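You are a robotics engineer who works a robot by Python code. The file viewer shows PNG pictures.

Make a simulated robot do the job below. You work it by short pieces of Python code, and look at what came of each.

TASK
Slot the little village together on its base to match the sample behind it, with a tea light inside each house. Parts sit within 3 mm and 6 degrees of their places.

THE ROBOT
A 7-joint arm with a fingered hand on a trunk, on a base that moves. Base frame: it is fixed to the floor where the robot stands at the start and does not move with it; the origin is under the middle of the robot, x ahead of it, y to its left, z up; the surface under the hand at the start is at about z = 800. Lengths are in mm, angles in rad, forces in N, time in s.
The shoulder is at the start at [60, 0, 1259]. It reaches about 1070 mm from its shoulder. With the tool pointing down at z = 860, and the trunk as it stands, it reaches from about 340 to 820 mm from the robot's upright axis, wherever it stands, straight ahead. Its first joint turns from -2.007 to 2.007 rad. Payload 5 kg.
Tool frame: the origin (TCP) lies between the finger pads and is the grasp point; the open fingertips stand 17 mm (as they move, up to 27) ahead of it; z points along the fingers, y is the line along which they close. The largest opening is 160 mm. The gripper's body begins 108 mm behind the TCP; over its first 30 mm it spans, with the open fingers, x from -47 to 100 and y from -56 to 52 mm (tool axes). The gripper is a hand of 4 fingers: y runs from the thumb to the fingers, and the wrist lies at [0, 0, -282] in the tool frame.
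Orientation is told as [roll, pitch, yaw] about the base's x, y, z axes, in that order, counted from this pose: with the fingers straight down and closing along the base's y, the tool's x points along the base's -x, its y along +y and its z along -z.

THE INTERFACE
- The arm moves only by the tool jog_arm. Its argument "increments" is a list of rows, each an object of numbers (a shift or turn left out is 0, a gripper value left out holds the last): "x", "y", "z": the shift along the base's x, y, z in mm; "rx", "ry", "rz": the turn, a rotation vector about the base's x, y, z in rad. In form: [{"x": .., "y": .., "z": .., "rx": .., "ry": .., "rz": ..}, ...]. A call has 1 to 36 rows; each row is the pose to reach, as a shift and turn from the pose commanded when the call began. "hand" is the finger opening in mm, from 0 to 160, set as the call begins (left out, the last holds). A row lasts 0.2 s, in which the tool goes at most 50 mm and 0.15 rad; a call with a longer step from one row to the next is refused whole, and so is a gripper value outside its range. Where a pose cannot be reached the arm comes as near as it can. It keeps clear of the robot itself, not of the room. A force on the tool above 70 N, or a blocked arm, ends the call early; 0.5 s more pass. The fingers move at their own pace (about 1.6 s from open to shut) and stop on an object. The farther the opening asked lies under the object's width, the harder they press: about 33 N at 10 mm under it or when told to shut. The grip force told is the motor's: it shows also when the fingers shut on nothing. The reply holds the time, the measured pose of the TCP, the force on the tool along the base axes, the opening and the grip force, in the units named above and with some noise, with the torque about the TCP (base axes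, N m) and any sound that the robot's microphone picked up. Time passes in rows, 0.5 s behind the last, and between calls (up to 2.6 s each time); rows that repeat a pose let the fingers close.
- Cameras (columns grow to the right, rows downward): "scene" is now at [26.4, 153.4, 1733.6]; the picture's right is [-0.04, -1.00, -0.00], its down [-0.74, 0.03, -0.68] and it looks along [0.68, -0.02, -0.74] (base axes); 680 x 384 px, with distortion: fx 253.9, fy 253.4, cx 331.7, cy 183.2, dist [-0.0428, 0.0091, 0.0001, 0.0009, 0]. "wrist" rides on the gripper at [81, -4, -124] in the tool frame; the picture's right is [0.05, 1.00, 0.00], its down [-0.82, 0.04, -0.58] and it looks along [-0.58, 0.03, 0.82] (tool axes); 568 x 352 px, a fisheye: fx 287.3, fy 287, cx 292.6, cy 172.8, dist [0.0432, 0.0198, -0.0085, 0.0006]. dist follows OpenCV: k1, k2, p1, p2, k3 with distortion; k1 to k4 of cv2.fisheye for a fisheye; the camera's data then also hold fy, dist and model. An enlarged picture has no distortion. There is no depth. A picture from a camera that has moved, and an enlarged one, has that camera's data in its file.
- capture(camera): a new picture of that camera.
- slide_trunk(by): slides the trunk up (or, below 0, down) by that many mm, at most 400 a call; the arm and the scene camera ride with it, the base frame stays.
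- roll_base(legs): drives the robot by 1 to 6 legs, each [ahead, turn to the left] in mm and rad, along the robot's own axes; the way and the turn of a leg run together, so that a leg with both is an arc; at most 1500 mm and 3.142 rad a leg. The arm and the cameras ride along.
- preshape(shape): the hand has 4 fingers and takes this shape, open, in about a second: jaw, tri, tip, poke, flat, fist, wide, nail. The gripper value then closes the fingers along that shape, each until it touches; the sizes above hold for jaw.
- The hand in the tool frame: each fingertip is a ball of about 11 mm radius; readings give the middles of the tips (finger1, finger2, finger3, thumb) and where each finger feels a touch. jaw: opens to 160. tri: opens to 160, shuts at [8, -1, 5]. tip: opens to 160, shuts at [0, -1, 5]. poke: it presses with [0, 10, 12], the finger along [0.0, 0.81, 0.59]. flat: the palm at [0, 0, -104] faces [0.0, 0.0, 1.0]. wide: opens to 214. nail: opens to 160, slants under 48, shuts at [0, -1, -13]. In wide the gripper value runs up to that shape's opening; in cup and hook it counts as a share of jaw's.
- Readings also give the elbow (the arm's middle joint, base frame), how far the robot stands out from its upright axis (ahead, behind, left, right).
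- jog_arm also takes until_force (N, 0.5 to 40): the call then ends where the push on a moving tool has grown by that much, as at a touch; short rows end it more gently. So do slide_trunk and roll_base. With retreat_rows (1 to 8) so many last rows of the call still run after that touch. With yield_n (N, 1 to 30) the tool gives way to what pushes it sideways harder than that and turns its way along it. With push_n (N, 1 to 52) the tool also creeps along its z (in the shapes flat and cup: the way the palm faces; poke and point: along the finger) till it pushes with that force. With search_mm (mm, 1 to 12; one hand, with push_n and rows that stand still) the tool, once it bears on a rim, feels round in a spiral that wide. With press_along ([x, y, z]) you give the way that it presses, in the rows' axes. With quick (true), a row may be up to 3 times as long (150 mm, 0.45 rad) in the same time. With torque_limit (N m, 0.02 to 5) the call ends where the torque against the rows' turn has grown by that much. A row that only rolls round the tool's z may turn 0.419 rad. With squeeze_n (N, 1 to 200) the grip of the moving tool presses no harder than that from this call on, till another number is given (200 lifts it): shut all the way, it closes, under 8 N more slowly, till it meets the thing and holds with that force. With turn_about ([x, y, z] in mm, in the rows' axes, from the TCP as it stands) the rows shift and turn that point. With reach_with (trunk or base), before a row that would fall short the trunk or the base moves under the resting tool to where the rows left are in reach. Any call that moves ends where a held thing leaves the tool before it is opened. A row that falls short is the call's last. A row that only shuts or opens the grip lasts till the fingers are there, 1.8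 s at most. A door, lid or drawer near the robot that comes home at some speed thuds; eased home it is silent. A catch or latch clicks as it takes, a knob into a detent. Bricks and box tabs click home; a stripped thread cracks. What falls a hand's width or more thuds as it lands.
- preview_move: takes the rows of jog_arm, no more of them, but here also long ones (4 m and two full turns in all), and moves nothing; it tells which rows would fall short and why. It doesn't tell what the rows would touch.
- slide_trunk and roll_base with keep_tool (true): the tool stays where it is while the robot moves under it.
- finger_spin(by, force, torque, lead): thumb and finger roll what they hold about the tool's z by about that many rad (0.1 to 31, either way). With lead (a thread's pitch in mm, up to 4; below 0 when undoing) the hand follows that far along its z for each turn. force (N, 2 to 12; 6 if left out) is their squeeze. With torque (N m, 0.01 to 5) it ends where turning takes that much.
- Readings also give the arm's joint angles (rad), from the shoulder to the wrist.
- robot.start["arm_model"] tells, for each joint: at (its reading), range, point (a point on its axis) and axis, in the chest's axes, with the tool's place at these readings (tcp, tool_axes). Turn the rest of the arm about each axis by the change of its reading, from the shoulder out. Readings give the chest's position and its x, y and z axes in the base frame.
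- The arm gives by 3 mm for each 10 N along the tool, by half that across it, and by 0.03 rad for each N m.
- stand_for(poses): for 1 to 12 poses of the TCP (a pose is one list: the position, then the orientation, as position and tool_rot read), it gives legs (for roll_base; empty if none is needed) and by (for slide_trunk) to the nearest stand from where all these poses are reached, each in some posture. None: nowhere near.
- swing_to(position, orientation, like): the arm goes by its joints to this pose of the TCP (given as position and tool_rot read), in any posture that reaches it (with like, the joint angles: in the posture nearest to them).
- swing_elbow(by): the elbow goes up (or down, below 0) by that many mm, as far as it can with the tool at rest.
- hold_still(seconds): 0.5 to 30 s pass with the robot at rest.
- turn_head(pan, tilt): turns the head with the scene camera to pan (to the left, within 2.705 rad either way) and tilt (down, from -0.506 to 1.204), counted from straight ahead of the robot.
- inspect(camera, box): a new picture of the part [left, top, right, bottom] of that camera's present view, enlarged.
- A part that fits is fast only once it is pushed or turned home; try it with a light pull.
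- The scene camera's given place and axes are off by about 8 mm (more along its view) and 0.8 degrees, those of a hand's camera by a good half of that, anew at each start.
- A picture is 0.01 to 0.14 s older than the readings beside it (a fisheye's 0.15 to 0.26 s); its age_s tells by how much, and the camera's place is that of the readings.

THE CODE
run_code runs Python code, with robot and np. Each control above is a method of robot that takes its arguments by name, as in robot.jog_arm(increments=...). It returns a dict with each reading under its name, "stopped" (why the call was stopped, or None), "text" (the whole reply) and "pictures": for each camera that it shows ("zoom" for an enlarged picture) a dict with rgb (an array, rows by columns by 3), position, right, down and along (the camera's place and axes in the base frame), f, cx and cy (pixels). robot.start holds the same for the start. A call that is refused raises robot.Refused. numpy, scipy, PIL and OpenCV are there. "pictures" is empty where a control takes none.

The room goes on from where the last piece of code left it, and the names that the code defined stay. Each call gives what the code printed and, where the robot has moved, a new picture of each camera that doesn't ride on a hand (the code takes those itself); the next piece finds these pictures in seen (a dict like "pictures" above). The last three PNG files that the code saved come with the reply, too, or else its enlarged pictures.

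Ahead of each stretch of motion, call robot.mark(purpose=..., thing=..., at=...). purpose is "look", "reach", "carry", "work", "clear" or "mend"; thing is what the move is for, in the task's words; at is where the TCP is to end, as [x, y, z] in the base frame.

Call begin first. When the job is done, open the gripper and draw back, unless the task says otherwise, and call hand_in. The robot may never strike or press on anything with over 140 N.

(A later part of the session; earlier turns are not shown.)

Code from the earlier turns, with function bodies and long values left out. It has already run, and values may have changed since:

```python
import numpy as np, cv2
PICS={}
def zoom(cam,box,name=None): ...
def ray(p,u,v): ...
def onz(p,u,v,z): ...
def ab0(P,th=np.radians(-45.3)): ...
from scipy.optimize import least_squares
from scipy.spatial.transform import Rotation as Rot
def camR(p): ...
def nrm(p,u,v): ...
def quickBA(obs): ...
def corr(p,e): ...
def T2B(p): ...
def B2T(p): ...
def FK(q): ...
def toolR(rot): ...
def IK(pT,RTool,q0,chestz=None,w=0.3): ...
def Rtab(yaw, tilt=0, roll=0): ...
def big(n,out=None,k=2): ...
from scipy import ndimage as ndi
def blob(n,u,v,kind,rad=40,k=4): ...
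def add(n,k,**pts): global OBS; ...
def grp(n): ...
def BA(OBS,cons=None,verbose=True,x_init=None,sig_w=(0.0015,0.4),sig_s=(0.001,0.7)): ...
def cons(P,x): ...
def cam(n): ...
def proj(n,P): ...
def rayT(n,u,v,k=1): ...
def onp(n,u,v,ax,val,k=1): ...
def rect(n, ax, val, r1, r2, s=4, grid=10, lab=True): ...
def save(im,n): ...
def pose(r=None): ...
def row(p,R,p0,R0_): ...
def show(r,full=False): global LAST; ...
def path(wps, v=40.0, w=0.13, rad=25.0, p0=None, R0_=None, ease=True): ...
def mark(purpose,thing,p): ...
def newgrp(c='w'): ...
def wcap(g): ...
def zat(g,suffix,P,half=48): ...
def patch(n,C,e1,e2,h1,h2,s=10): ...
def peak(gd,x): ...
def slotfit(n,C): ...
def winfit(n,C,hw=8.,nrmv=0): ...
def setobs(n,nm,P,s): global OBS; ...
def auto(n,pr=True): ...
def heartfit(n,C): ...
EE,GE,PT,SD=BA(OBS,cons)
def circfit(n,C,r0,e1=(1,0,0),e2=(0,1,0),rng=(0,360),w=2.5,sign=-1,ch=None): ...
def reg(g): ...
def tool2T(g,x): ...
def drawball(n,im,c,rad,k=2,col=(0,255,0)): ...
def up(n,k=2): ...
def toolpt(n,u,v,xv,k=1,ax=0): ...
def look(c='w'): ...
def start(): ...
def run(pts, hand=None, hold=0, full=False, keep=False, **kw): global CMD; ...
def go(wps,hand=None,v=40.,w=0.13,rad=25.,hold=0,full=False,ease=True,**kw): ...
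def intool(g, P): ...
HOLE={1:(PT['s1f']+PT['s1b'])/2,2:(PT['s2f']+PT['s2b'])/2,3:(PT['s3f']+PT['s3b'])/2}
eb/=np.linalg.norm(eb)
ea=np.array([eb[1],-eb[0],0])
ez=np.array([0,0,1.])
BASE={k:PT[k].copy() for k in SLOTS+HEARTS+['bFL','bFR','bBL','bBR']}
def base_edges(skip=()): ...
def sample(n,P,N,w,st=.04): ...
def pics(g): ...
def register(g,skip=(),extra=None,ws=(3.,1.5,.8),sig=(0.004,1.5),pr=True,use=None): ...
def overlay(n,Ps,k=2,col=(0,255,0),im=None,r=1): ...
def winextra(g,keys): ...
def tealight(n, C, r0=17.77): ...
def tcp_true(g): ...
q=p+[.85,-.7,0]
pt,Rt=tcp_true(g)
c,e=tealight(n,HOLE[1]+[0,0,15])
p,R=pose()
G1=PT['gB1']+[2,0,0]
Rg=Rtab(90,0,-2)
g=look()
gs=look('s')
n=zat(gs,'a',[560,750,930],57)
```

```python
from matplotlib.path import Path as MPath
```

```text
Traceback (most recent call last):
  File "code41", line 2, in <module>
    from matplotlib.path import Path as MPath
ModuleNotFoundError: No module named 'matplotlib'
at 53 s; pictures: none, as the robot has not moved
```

```python
def inpoly(V,Q):
    x,y=Q[...,0,None],Q[...,1,None];x0,y0=V[:,0],V[:,1];x1,y1=np.roll(x0,-1),np.roll(y0,-1)
    with np.errstate(divide='ignore',invalid='ignore'):
        c=((y0>y)!=(y1>y))&(x<(x1-x0)*(y-y0)/(y1-y0)+x0)
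    return c.sum(-1)%2==1
def sym(h):
    h=[tuple(v) for v in h];m=[(-x,y) for x,y in h[::-1] if abs(x)>1e-9];return np.array(h+m,float)
def gable(W,sc,Hw,pk,sb,sw=2.25,fw=4.3,f0=-4.,f1=3.,ph=0.,tw=13.,th=15.,tc=0.01,tch=0.01):
    # counter-clockwise, base line at h=0 ; roof line from peak to (W,Hw+ph)
    roof=lambda x: pk+(Hw+ph-pk)*x/W
    return sym([(tw-tc,-th),(tw,-th+tch),(tw,0),(W,0),(W,Hw+ph),(sc+fw,roof(sc+fw)),(sc+sw,Hw+f0),(sc+sw,sb),(sc-sw,sb),(sc-sw,Hw+f0),(sc-fw,Hw+f1),(sc-fw,roof(sc-fw)),(0,pk)])
def wall(L,sc,Hw,sb,sw=2.25,fw=2.26,fh=5.):
    return sym([(sc-fw,0),(sc-sw,fh),(sc-sw,sb),(sc+sw,sb),(sc+sw,fh),(sc+fw,0),(L,0),(L,Hw)])
TK=3.9
def iscol(c,col):
    R,G,B=c[...,0]+1,c[...,1],c[...,2]
    if col=='B': return (G<.68*R)&(G>.42*R)&(B<.46*R)&(R>30)
    if col=='R': return (G<.36*R)&(R>35)
    if col=='G': return (G>1.2*R)&(G>1.15*B)&(G>22)
    if col=='W': return (R>110)&(B>.85*R)&(B<1.12*R)&(G>.85*R)
def medges(V,t,step):
    # local axes: x along plate, y normal, z up. returns points, tangents, the two face normals, inward directions on both faces, param ids
    out=[];n=len(V);E=np.roll(V,-1,0)-V;Ln=np.linalg.norm(E,axis=1);E=E/Ln[:,None];Nn=np.c_[E[:,1],-E[:,0]]
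    v3=lambda a,y=0:np.array([a[0],y,a[1]])
    for i in range(n):
        if Ln[i]>.8:
            m=max(1,int(Ln[i]/step))
            for s in (np.arange(m)+.5)/m:
                for sg in(-1,1): out.append((i,s,sg*.5,v3(E[i]),v3(Nn[i]),np.array([0,sg,0.]),np.array([0,-sg,0.]),-v3(Nn[i])))
        j=i-1
        while Ln[j]<.05: j-=1
        if Ln[i]>.05 and E[i]@E[j]<.97:
            for y in(-.25,0,.25): out.append((i,0.,y,np.array([0,1.,0]),v3(Nn[i]),v3(Nn[j]),v3(E[i]),-v3(E[j])))
    return [np.array([o[k] for o in out]) for k in range(8)]
def mpts(V,t,I,S,Y):
    q=V[I]*(1-S[:,None])+np.roll(V,-1,0)[I]*S[:,None];return np.c_[q[:,0],Y*t,q[:,1]]
def visible(V,t,L,n1,n2,cl):
    D=cl-L;D/=np.linalg.norm(D,axis=1)[:,None];f1=(D*n1).sum(1);f2=(D*n2).sum(1);vis=(f1>0)|(f2>0)
    Q=L[:,None]+np.arange(.6,110,.8)[None,:,None]*D[:,None];m=np.abs(Q[...,1])<t/2-.02
    ins=np.zeros(m.shape,bool);ins[m]=inpoly(V,Q[m][:,[0,2]]);return vis&~ins.any(1),f1,f2
def measure(n,V,t,R,T,col,wmm,step=1.5,keep=None,thr=5.):
    I,S,Y,Tg,n1,n2,i1,i2=medges(V,t,step);L=mpts(V,t,I,S,Y);Rc,tc,p=cam(n);vis,f1,f2=visible(V,t,L,n1,n2,R.T@(tc-T))
    P=L@R.T+T
    if keep is not None: vis&=keep(L,P)
    vis&=(P-tc)@Rc[:,2]>10
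    uv=proj(n,P);tg=proj(n,P+.2*Tg@R.T)-uv;tl=np.linalg.norm(tg,axis=1);tg/=np.maximum(tl,1e-9)[:,None];nn=np.c_[-tg[:,1],tg[:,0]]
    ppm=p['f']/np.linalg.norm(P-tc,axis=1);Hh,Wd=p['rgb'].shape[:2];vis&=(uv.min(1)>12)&(uv[:,0]<Wd-12)&(uv[:,1]<Hh-12)&(tl>.2*ppm*.12)
    inn=np.where(((f1>f2))[:,None],i1,i2);sg=np.sign(((proj(n,P+.2*inn@R.T)-uv)*nn).sum(1));nn*=-sg[:,None]   # nn points away from the best seen face
    sil=(f1>0)!=(f2>0);img=p['rgb'].astype(np.float32);M=[]
    # skip creases whose second face is a thin sliver, and the sliver's silhouette is kept
    for i in np.nonzero(vis)[0]:
        w=max(wmm*ppm[i],1.5);s=np.arange(-w-6,w+6,.25);g_=uv[i]+s[:,None,None]*nn[i]+np.array([-1.5,0,1.5])[None,:,None]*tg[i];g_=g_.astype(np.float32)
        pr=ndi.gaussian_filter1d(cv2.remap(img,g_[...,0],g_[...,1],cv2.INTER_CUBIC,borderMode=cv2.BORDER_REPLICATE).mean(1),2,axis=0)
        gm=np.linalg.norm(np.gradient(pr,axis=0),axis=1)*4;ic=iscol(pr,col);k=12
        c=[j for j in range(k,len(s)-k) if abs(s[j])<=w and gm[j]>=gm[j-1] and gm[j]>gm[j+1] and gm[j]>thr and ic[j-k] and (sil[i] or ic[j+k])]
        if not c: continue
        j=max(c,key=lambda j:np.sqrt(gm[j])*np.exp(-.5*(s[j]/w)**2)*(1.5 if sil[i] and not ic[j+k] else 1))
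        e=peak(gm[j-6:j+7],s[j-6:j+7])[0];M.append((i,uv[i]+e*nn[i],nn[i],1. if sil[i] else .7))
    if not M: return None
    ii=np.array([m[0] for m in M]);return n,I[ii],S[ii],Y[ii],np.array([m[1] for m in M]),np.array([m[2] for m in M]),np.array([m[3] for m in M])
RPL=np.array([[0,1.,0],[-1,0,0],[0,0,1]])   # plate along b: local x -> -b, local y -> +a
def fitplates(items,shape,sp0=(),ssig=(),ws=(1.5,.8,.5),sig=(.03,3.),pr=True,step=1.5):
    # items: dicts with pics,R,T,col,keep,[sig]; shape(sp)->(V,t)
    sp0=np.array(sp0,float);ns=len(sp0);x=np.r_[sp0,np.zeros(6*len(items))]
    def ps(x,k):
        e=x[ns+6*k:ns+6*k+6];it=items[k];piv=np.array(it.get('piv',[0,0,0.]));R=it['R']@Rot.from_rotvec(e[:3]).as_matrix();return R,it['T']+it['R']@(e[3:]+piv)-R@piv
    for w in ws:
        V,t=shape(x[:ns]);MM=[(k,measure(n,V,t,*ps(x,k),it['col'],w,step,it.get('keep'))) for k,it in enumerate(items) for n in it['pics']];MM=[m for m in MM if m[1] is not None]
        def res(x,raw=False):
            V,t=shape(x[:ns]);out=[]
            for k,(n,I,S,Y,uv,nn,wt) in MM:
                R,T=ps(x,k);r=((proj(n,mpts(V,t,I,S,Y)@R.T+T)-uv)*nn).sum(1)*wt/(.5*max(1,w*1.5));out.append(np.sign(r)*np.sqrt(np.log1p(r**2)))
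            if raw: return np.concatenate(out)
            if ns: out.append((x[:ns]-sp0)/np.array(ssig))
            for k,it in enumerate(items):
                sg=it.get('sig',sig);out.append(x[ns+6*k:ns+6*k+6]/(np.array(sg) if len(sg)==6 else np.repeat(sg,3)))
            return np.concatenate(out)
        s=least_squares(res,x,x_scale=[1]*ns+([.02]*3+[1]*3)*len(items),max_nfev=30);x=s.x
    rr=np.abs(res(x,True));sd=np.sqrt(np.diag(np.linalg.inv(s.jac.T@s.jac)))
    if pr: print('n',len(rr),'inl',int((rr<1).sum()),'shape',x[:ns],'sd',sd[:ns] if ns else (np.degrees(sd[:3]),sd[3:6]))
    return x[:ns],[ps(x,k) for k in range(len(items))]
def drawplate(n,V,t,R,T,im=None,k=2,col=(0,255,255)):
    I,S,Y,Tg,n1,n2,i1,i2=medges(V,t,1.5);L=mpts(V,t,I,S,Y);vis,_,_=visible(V,t,L,n1,n2,R.T@(cam(n)[1]-T));return overlay(n,L[vis]@R.T+T,k,col,im)
def ang(R,R0_=RPL): return np.degrees(Rot.from_matrix(R@R0_.T).as_rotvec())
GP={'B':(34,25,70,103.3,35,72),'R':(42,33,46,87,23,48),'G':(34,25,50,83.3,25,52)}
GS={};RACK={}
PK={'gB1':['s3_b','s4_b','s0_d'],'gB2':['s3_b','s4_b','s4_b2','s0_d','s0_e'],'gR1':['s3_b','s4_b','s0_d'],'gR2':['s3_b','s4_b2','s0_e','w3_c'],'gG1':['s3_b','s4_b2','s0_e','w3_c'],'gG2':['s3_b','s4_b','s0_d','s0_e']}
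for c in 'BRG':
    W_,sc,Hw,pk,sb,wh=GP[c]
    sh=lambda s:(gable(s[0],s[1],Hw,s[2],sb,s[3],s[4],s[5],s[6],s[7]),s[8])
    its=[dict(pics=PK[k],R=RPL.copy(),T=PT[k]+[2,0,-wh],col=c,keep=lambda L,P:L[:,2]>13) for k in('g'+c+'1','g'+c+'2')]
    sp,ps_=fitplates(its,sh,[W_,sc,pk,2.25,4.3,-4,3,0,3.9],[1,1,2,.5,1,2,2,1,.3])
    GS[c]=sp
    for k,q in zip(('g'+c+'1','g'+c+'2'),ps_): RACK[k]=q;print(k,q[1],ang(q[0]))
im=None
for k in('gB1','gB2','gR1','gG2'):
    c=k[1];s=GS[c];im=drawplate('s4_b',gable(s[0],s[1],GP[c][2],s[2],GP[c][4],*s[3:8]),s[8],*RACK[k],im=im)
save(im,'a')
```

```text
n 1951 inl 1890 shape [ 33.92  25.01 104.13   2.35   4.39  -4.39   2.87  -0.01   3.94] sd [0.02 0.01 0.15 0.02 0.04 0.25 0.34 0.13 0.06]
gB1 [596.44 756.23 817.27] [-0.08  0.12 -0.13]
gB2 [595.91 556.48 817.12] [-0.01  0.15 -0.14]
n 1625 inl 1551 shape [41.87 33.02 88.3   2.4   4.42 -3.85  2.31  0.28  4.01] sd [0.02 0.02 0.1  0.02 0.03 0.17 0.24 0.09 0.03]
gR1 [596.5  656.4  816.87] [ 0.03 -0.12 -0.16]
gR2 [530.83 437.78 817.14] [-0.02 -0.09 -0.17]
n 1772 inl 1669 shape [33.93 25.01 84.31  2.35  4.41 -4.21  2.27  0.16  3.98] sd [0.02 0.02 0.11 0.02 0.03 0.21 0.17 0.1  0.04]
gG1 [596.09 461.6  817.07] [ 0.04 -0.2  -0.08]
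gG2 [531.29 625.66 817.32] [ 0.05 -0.14 -0.1 ]
at 53 s; pictures: a.png
```

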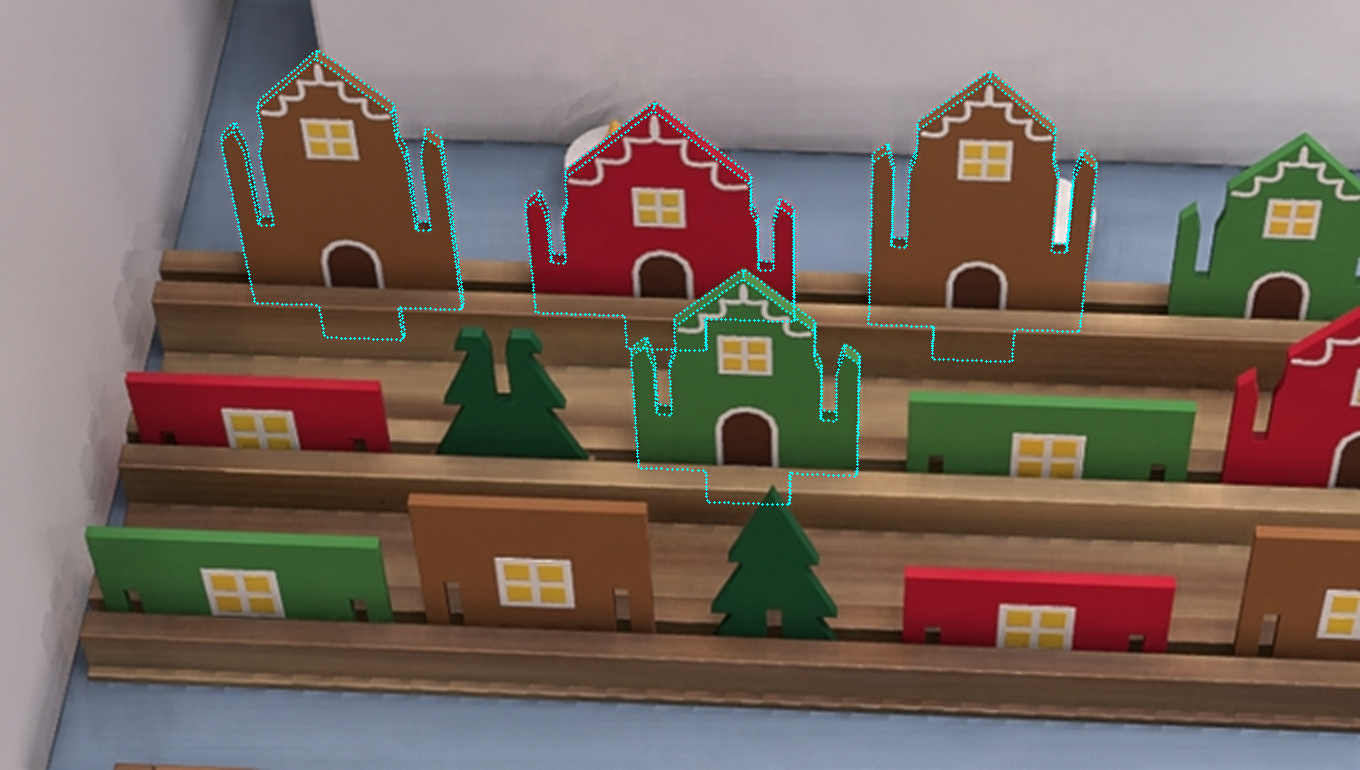

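```python
TAB=dict(tw=13.,th=15.,tc=0.01,tch=0.01)
def GV(c):
    W_,sc,Hw,pk,sb,wh=GP[c];return gable(W_-.03,sc,Hw,Hw+W_,sb,2.33,4.38,-4.1,2.4,0,**TAB)
TK=4.0
def locate(g,V,col,R,T,keep=None,ws=(4,2,1,.5),sig=(.02,3.),piv=(0,0,60),use=None,draw=True,t=TK):
    _,q=fitplates([dict(pics=use or [g+'_a'],R=R,T=np.array(T,float),col=col,keep=keep,piv=np.array(piv,float))],lambda s:(V,t),ws=ws,sig=sig)
    if draw: save(drawplate((use or [g+'_a'])[0],V,t,*q[0]),'a')
    return q[0]
R_,T_=locate('w16',GV('B'),'B',*RACK['gB1'],keep=lambda L,P:L[:,2]>10,sig=(.006,3))
pt,Rt=tcp_true('w16');print(T_,ang(R_),pt,pose()[0]);grip=T_+R_@[0,0,84];print('grip in tool',(grip-pt)@Rt)
# wall position from the corner of table and wall
print(onp('w16_a',1000,783,2,799.5,2),onp('w16_a',1000,762,2,802,2),onp('w16_a',490,821,2,823,2))
```

```text
n 285 inl 229 shape [] sd (array([0.03, 0.1 , 0.02]), array([0.11, 0.02, 0.19]))
[595.98 757.89 817.24] [-0.2  -0.15 -0.17] [595.11 753.64 943.07] [594.27 753.69 942.7 ]
grip in tool [-4.26 -1.98 41.82]
[515.97 828.53 799.5 ] [517.57 823.09 802.  ] [602.49 824.21 823.  ]
at 53 s; pictures: a.png
```

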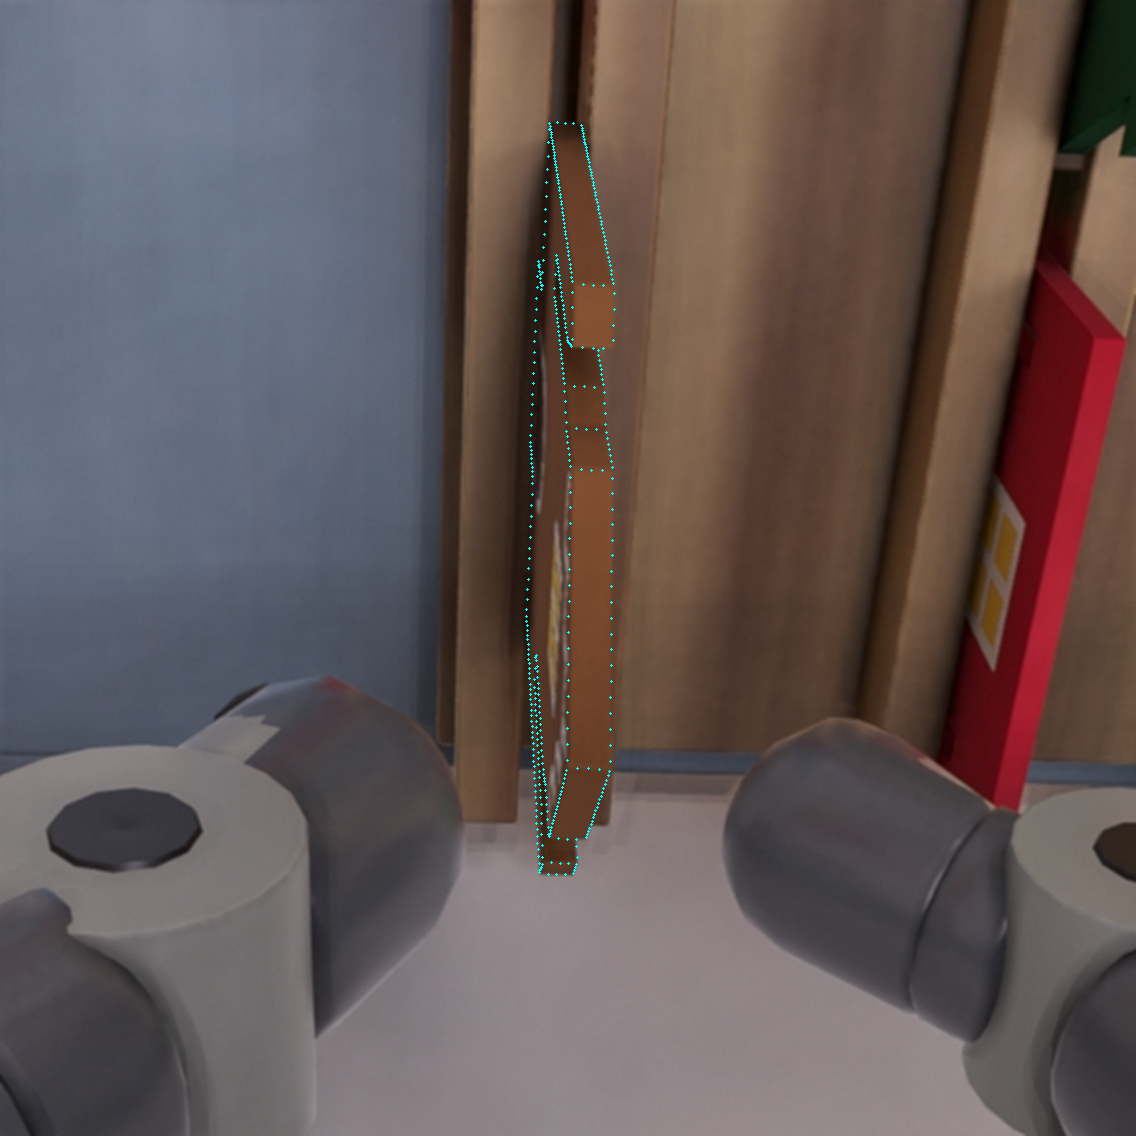

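```python
PIN=np.array([-1,-.4,5.])
dlt=grip-(pt+Rt@PIN);print(dlt);p,R=pose()
r=go([(p+dlt*[1,1,.4],R),(p+dlt,R)],v=15,rad=6,hold=1)
g=look();n=zat(g,'a',grip-[0,12,15],90)
R_,T_=locate(g,GV('B'),'B',R_,T_,keep=lambda L,P:(L[:,2]>10)&(L[:,0]>10),sig=(.006,3));pt,Rt=tcp_true(g);grip=T_+R_@[0,0,84];print('grip in tool',(grip-pt)@Rt)
```

```text
[  0.4    3.51 -36.83]
t 54.0 p [595.52 757.09 907.4 ] yaw 90.0 zax [-1.95  0.23] F [ 0.14 -0.14  0.5 ] w 23.9 gf 0.0 stop None
   ["joints allow a turn about the tool's z of: [6.283, 0.0]"]
n 172 inl 134 shape [] sd (array([0.08, 0.26, 0.13]), array([0.25, 0.08, 0.72]))
grip in tool [-2.47 -0.83  9.42]
at 54 s; pictures: scene, a.png
```

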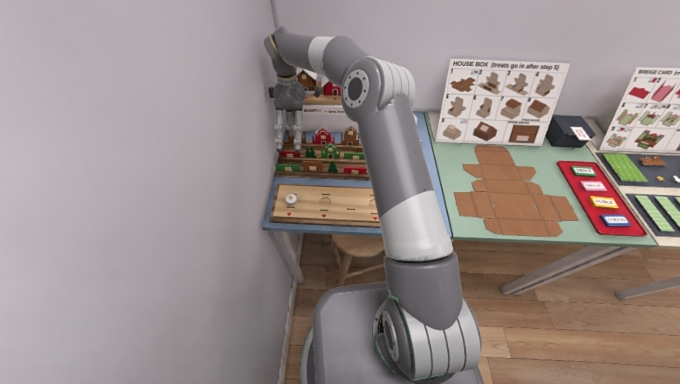

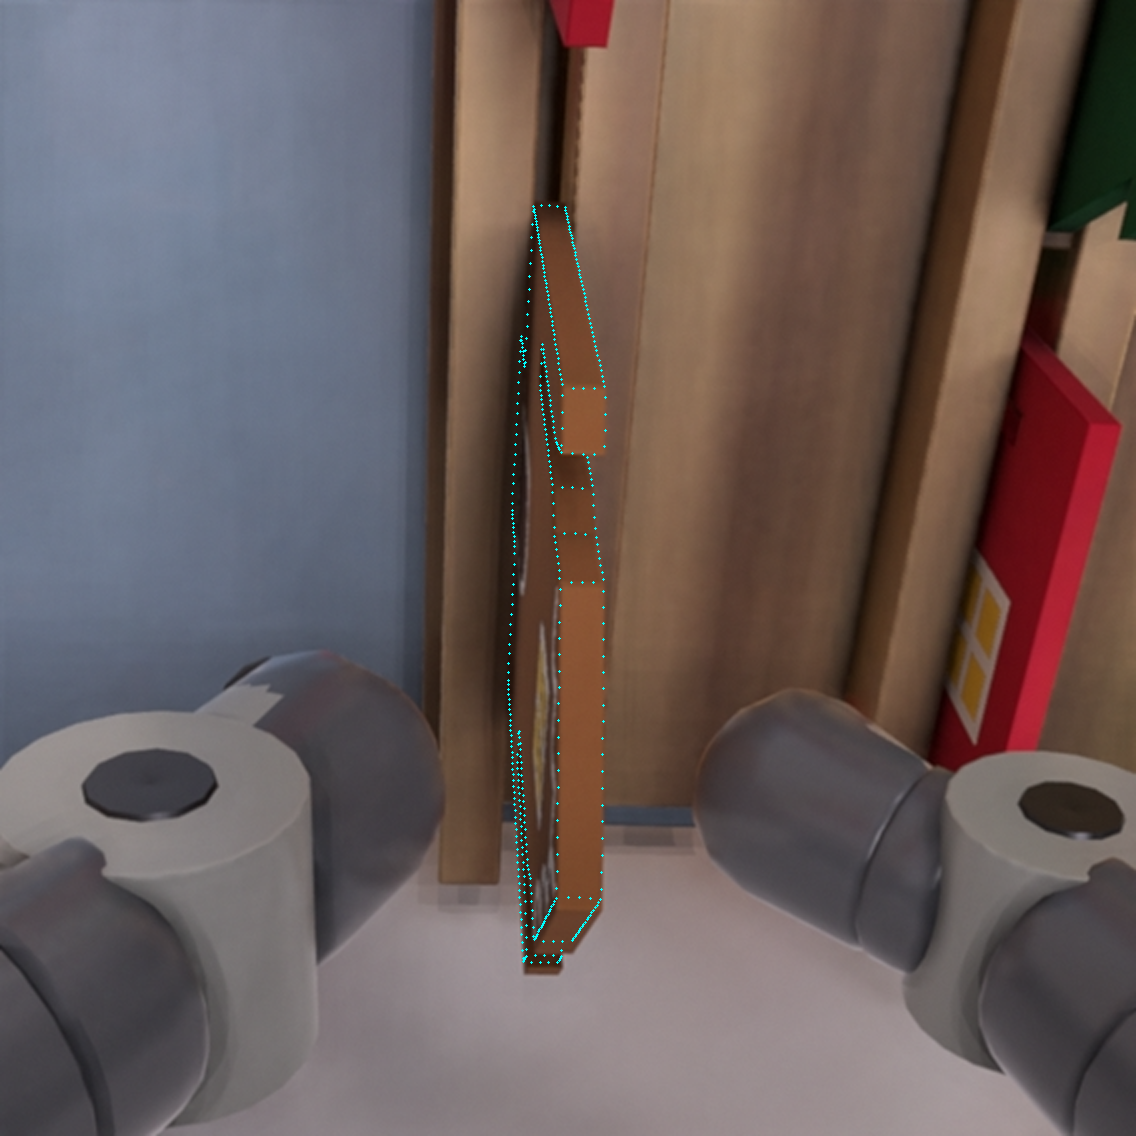

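```python
p,R=pose()
r=run([(p+[.3,0,0],R)]*4,hand=0,squeeze_n=18,full=True,keep=True)
mark('carry','brown gable',BASE['s1b']+[0,0,90])
p,R=start()
r=go([(p+[0,0,40],R)],v=12,rad=6,hold=2,full=True)
g=look();n=zat(g,'a',pose()[0]+[0,-14,-45],95)
R_,T_=locate(g,GV('B'),'B',RACK['gB1'][0],RACK['gB1'][1]+[0,1.5,40],keep=lambda L,P:(L[:,2]>0),sig=(.04,3),piv=(0,0,84),ws=(5,3,2,1,.5));pt,Rt=tcp_true(g);grip=T_+R_@[0,0,84];print('grip in tool',(grip-pt)@Rt,ang(R_))
gs=look('s');n=zat(gs,'a',[596,756,900],57);big(n,'b')
```

```text
t 56.2 p [595.23 757.23 907.3 ] yaw 90.0 zax [-1.95  0.23] F [-1.49  0.34  0.1 ] w 0.6 gf 17.4 stop None
   ['mean force: [-0.16, 0.3, 0.18]', 'touch: [-, [0.2, 2.4, 5.3], -, [0.6, -1.2, 3.5]]', "joints allow a turn about the tool's z of: [6.283, 0.0]"]
   tips [[30.0, 102.7, 0.9], [-0.1, 10.8, 5.8], [-30.6, 103.1, 0.9], [0.0, -11.0, 3.3]] q [-0.037, 0.988, 0.572, 0.979, -0.925, 1.566, -2.923] elbow [ 291.07  525.61 1263.5 ] chestz 1078.0
t 57.7 p [595.16 757.16 946.1 ] yaw 90.0 zax [-1.95  0.23] F [-0.57  0.7   0.2 ] w 0.6 gf 18.3 stop None
   ['mean force: [-0.36, -0.17, -0.24]', 'touch: [-, [-0.5, 2.9, 4.6], -, [0.0, -0.9, 4.5]]', "joints allow a turn about the tool's z of: [6.283, 0.0]"]
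   tips [[30.7, 93.8, 3.9], [-0.1, 10.8, 5.8], [-30.2, 93.7, 3.6], [0.0, -11.0, 3.3]] q [-0.051, 0.955, 0.562, 0.929, -0.935, 1.658, -2.981] elbow [ 286.68  525.99 1276.3 ] chestz 1078.0
n 262 inl 228 shape [] sd (array([0.04, 0.08, 0.04]), array([0.09, 0.03, 0.14]))
grip in tool [-1.78  1.04  4.17] [-0.07 -2.46 -0.29]
at 58 s; pictures: scene, a.png, b.png
```

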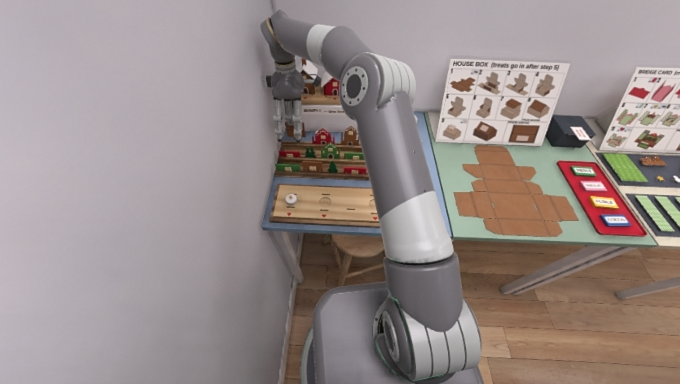

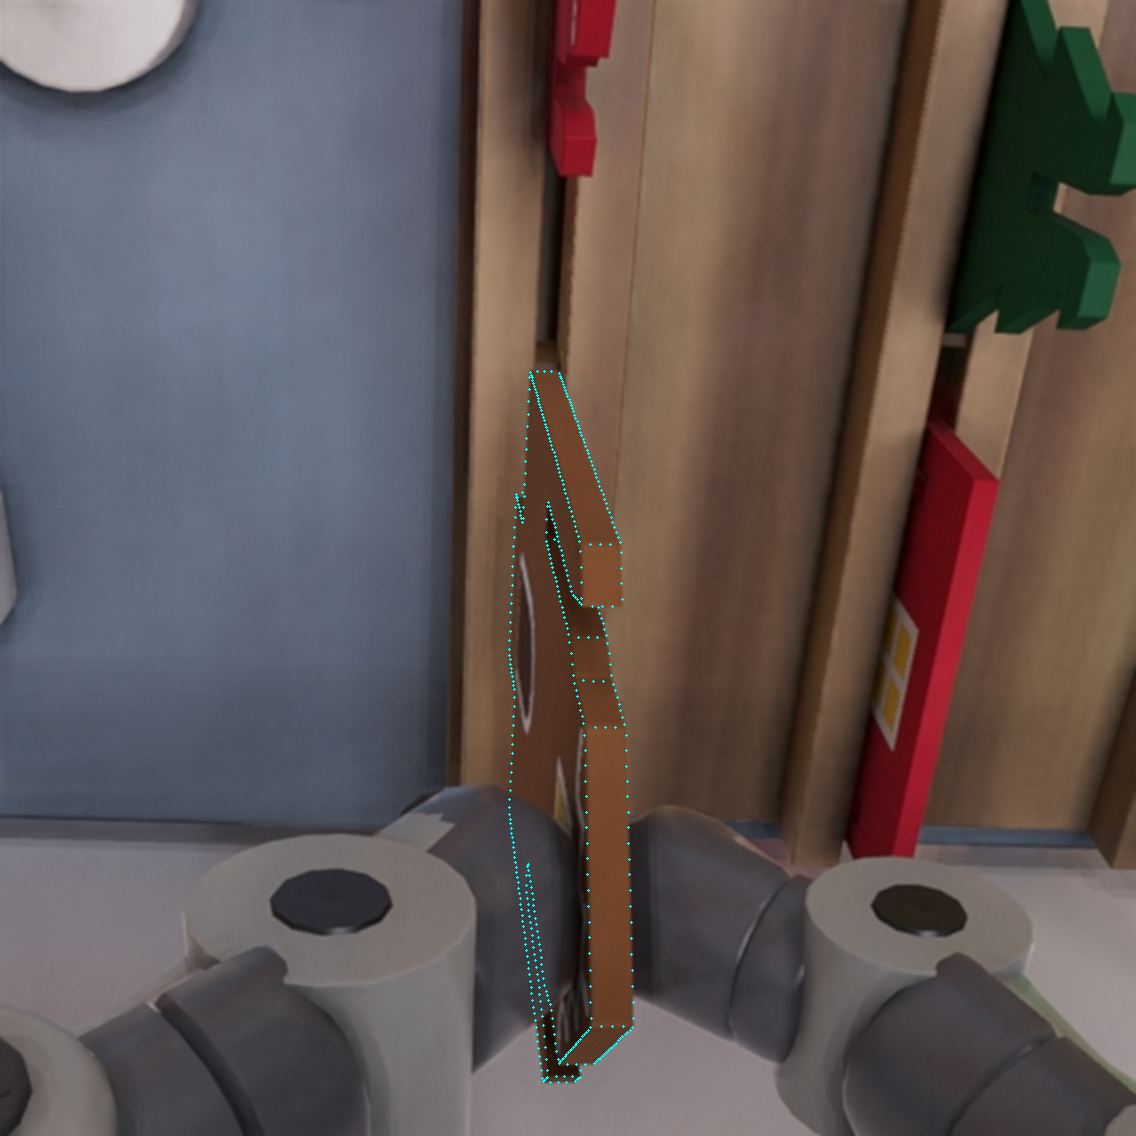

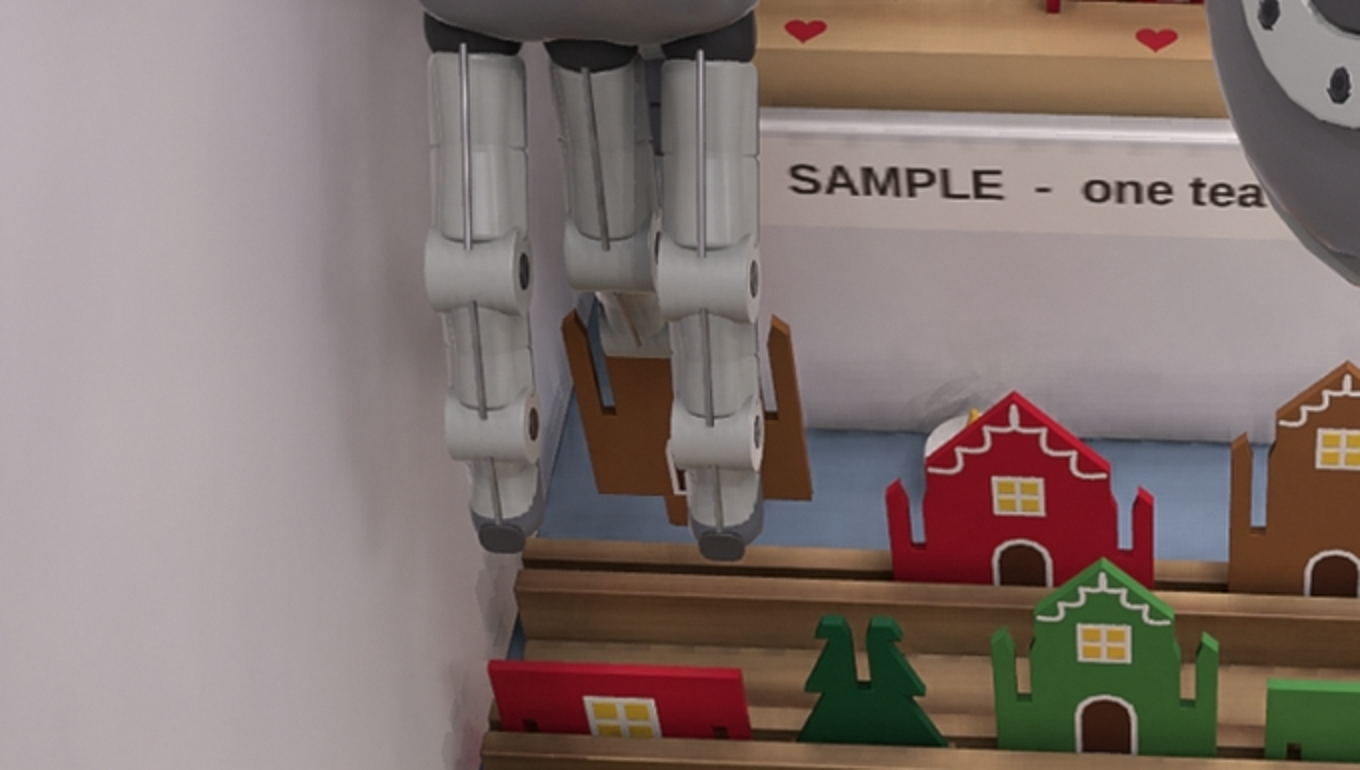

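```python
print('DIP thumb',toolpt(g+'_a',331,901,12,2),toolpt(g+'_a',186,915,12,2),'DIP f2',toolpt(g+'_a',919,910,12,2),toolpt(g+'_a',1032,935,12,2))
RB=np.array([-eb,ea,ez]).T   # plate along b, aligned with the base
def inhand(g,R_,T_):
    pt,Rt=tcp_true(g);return Rt.T@R_,Rt.T@(T_-pt)
def tool_for(IH,Rp,Tp):
    Rt=Rp@IH[0].T;return Tp-Rt@IH[1],Rt
IH=inhand(g,R_,T_);print(IH[1],np.degrees(Rot.from_matrix(IH[0]@(Rtab(90).T@RPL).T).as_rotvec()))
pt_,Rt_=tool_for(IH,RB,BASE['s1f']+[0,0,15+8]);pt_=pt_+[-1.3,2,0];print(pt_)
p,R=pose()
mark('carry','brown gable',pt_-[0,0,23])
r=go([([p[0]-5,p[1],972],R),([440,756,974],Rt_),([pt_[0]+2,pt_[1],972],Rt_),(pt_+[0,0,25],Rt_),(pt_,Rt_)],v=35,rad=12,hold=3,full=True)
g=look();save(up(g),'w');n=zat(g,'a',pose()[0]+[0,-14,-45],95);zat(g,'b',BASE['s1f']+[0,-10,0],48);zat(g,'c',HOLE[2],70)
register(g,extra=winextra(g,['wB1']))
pt,Rt=tcp_true(g)
R_,T_=locate(g,GV('B'),'B',Rt@IH[0],pt+Rt@IH[1],keep=lambda L,P:(L[:,2]>0),sig=(.01,1),piv=(0,0,84),ws=(2,1,.5),use=[g+'_a',g+'_b'])
print(T_-BASE['s1f'],ang(R_,RB),inhand(g,R_,T_)[1])
gs=look('s');n=zat(gs,'a',BASE['s1f']+[0,0,25],40);big(n,'b')
```

```text
DIP thumb [ 12.   -22.73 -15.6 ] [ 12.   -34.71 -18.82] DIP f2 [ 12.    29.36 -13.03] [ 12.    38.6  -16.46]
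[-1.1  -5.28 87.93] [4.32 0.46 0.16]
[316.75 742.59 931.54]
t 60.6 p [318.03 741.94 930.3 ] yaw 89.8 zax [-4.52  0.59] F [-0.56 -0.15 -0.9 ] w 0.6 gf 17.8 stop None
   ['mean force: [0.28, 0.0, -0.28]', 'touch: [-, [-0.1, 2.8, 5.3], -, [-0.5, -0.7, 3.6]]', "joints allow a turn about the tool's z of: [5.934, -0.698]"]
   tips [[30.7, 93.8, 3.9], [-0.3, 10.3, 6.3], [-30.2, 93.7, 3.6], [-0.3, -10.1, 3.1]] q [0.154, 0.422, 0.801, 1.953, -0.599, 1.122, -2.496] elbow [ 143.09  466.05 1421.1 ] chestz 1079.8
w21 n 235 inl 229 hearts 3 rot [-0.28 -0.2   0.03] tr [ 0.79 -2.07  1.71] sd [0.16 0.14 0.06] [0.66 0.67 0.25]
n 448 inl 347 shape [] sd (array([0.03, 0.06, 0.03]), array([0.06, 0.02, 0.1 ]))
[ 1.04 -0.24 22.63] [-0.23 -0.37 -0.19] [-1.08 -5.86 87.64]
at 61 s; pictures: scene, w.png, a.png, b.png
```

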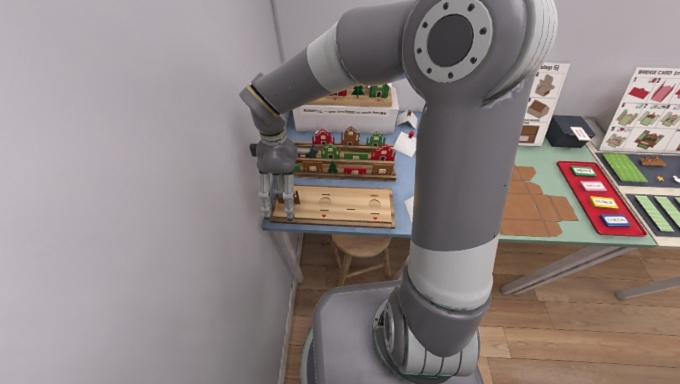

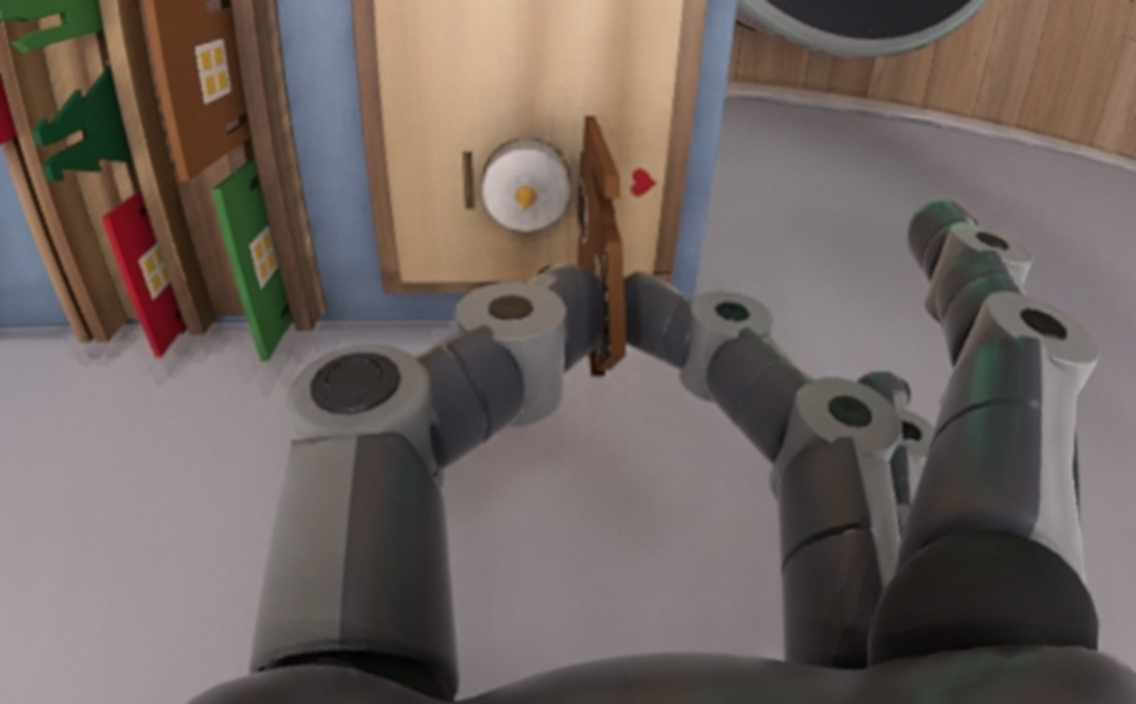

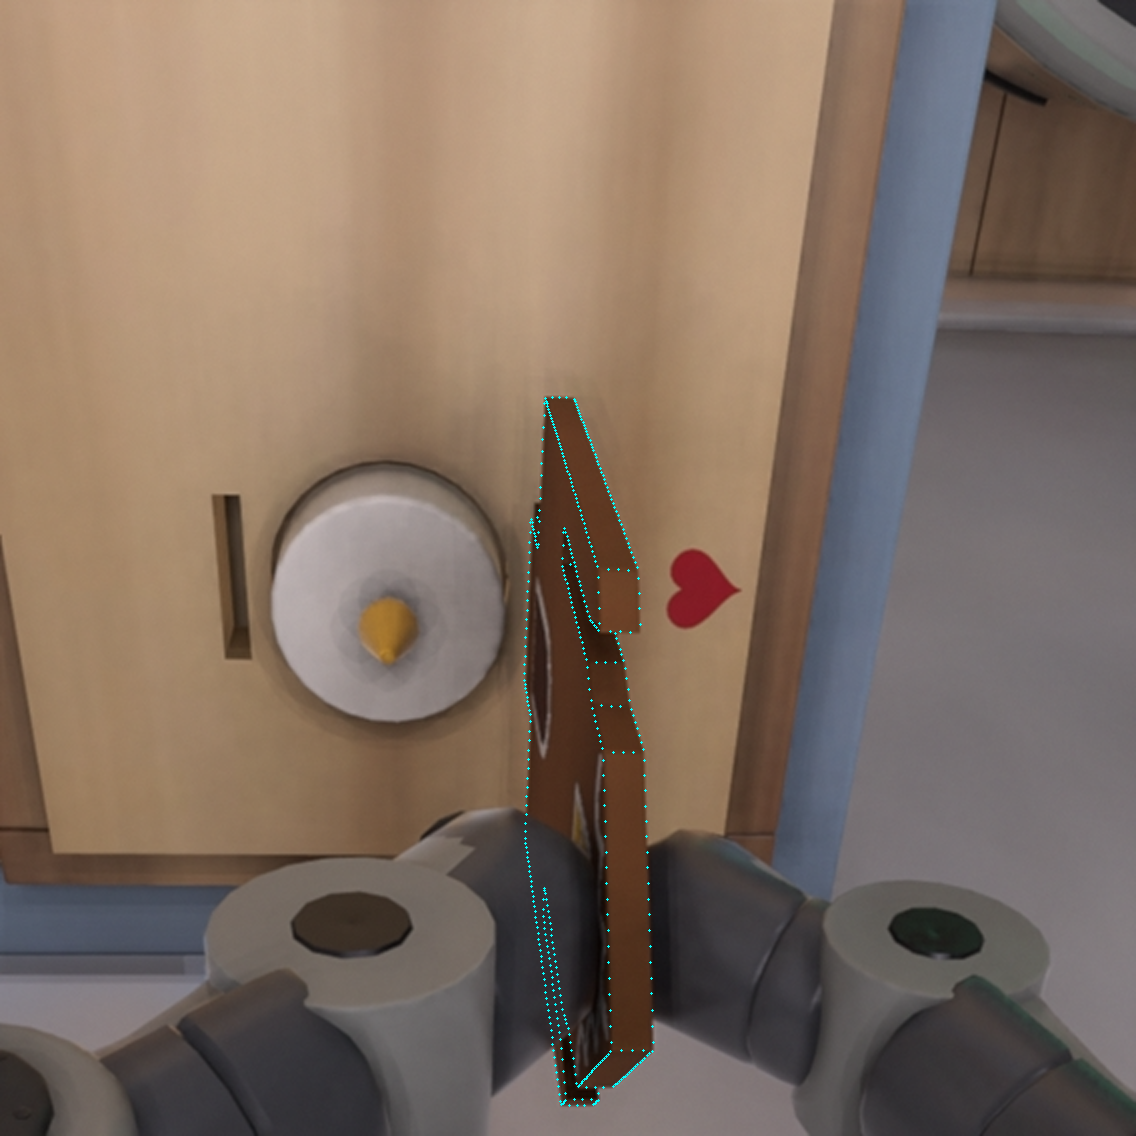

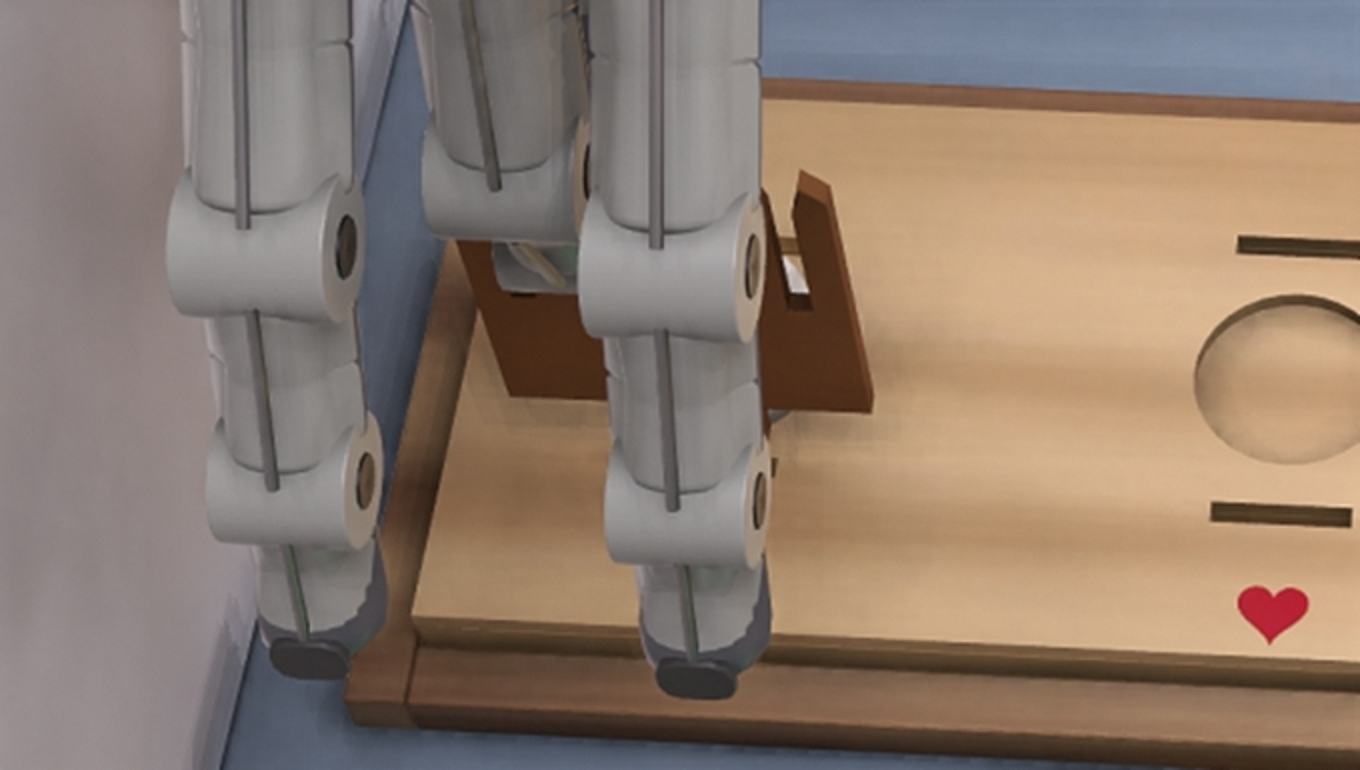

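```python
gw='w21';n=zat(gw,'t',BASE['s1f']+[0,0,12],30)
im=up(n);im2=drawplate(n,GV('B'),TK,R_,T_);overlay(n,[e[0] for e in base_edges()],im=im2)
save(np.hstack([im[:,250:900],im2[:,250:900]]),'a')
def rectplate(n,R_,T_,y,xr,zr,s=12):
    x=np.arange(xr[0],xr[1],1/s);z=np.arange(zr[1],zr[0],-1/s);X,Z=np.meshgrid(x,z);uv=proj(n,np.stack([X,X*0+y,Z],-1)@R_.T+T_).astype(np.float32)
    im=cv2.remap(cam(n)[2]['rgb'],uv[...,0],uv[...,1],cv2.INTER_CUBIC);o=im.copy()
    for a in np.arange(np.ceil(xr[0]/5)*5,xr[1],5): cv2.line(o,(int((a-xr[0])*s),0),(int((a-xr[0])*s),9999),(0,255,255),1);cv2.putText(im,'%d'%a,(int((a-xr[0])*s)-8,10),0,.4,(255,255,0),1)
    for a in np.arange(np.ceil(zr[0]/5)*5,zr[1],5): cv2.line(o,(0,int((zr[1]-a)*s)),(9999,int((zr[1]-a)*s)),(0,255,255),1);cv2.putText(im,'%d'%a,(0,int((zr[1]-a)*s)+4),0,.4,(255,255,0),1)
    return cv2.addWeighted(im,.8,o,.2,0)
R20=RACK['gB1'][0]
save(rectplate('s120_a' if 's120_a' in PICS else 's119_a',RACK['gB1'][0]@Rot.from_rotvec([0.043,0,0]).as_matrix(),RACK['gB1'][1]+[2.2,0,39],-2,(-40,40),(-25,15),14),'b');print([k for k in PICS if k.startswith('s1') and len(k)>4])
```

```text
['s105_a', 's107_a', 's107_b', 's107_c', 's110_a', 's117_a', 's120_a', 's122_a']
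at 61 s; pictures: a.png, b.png
```

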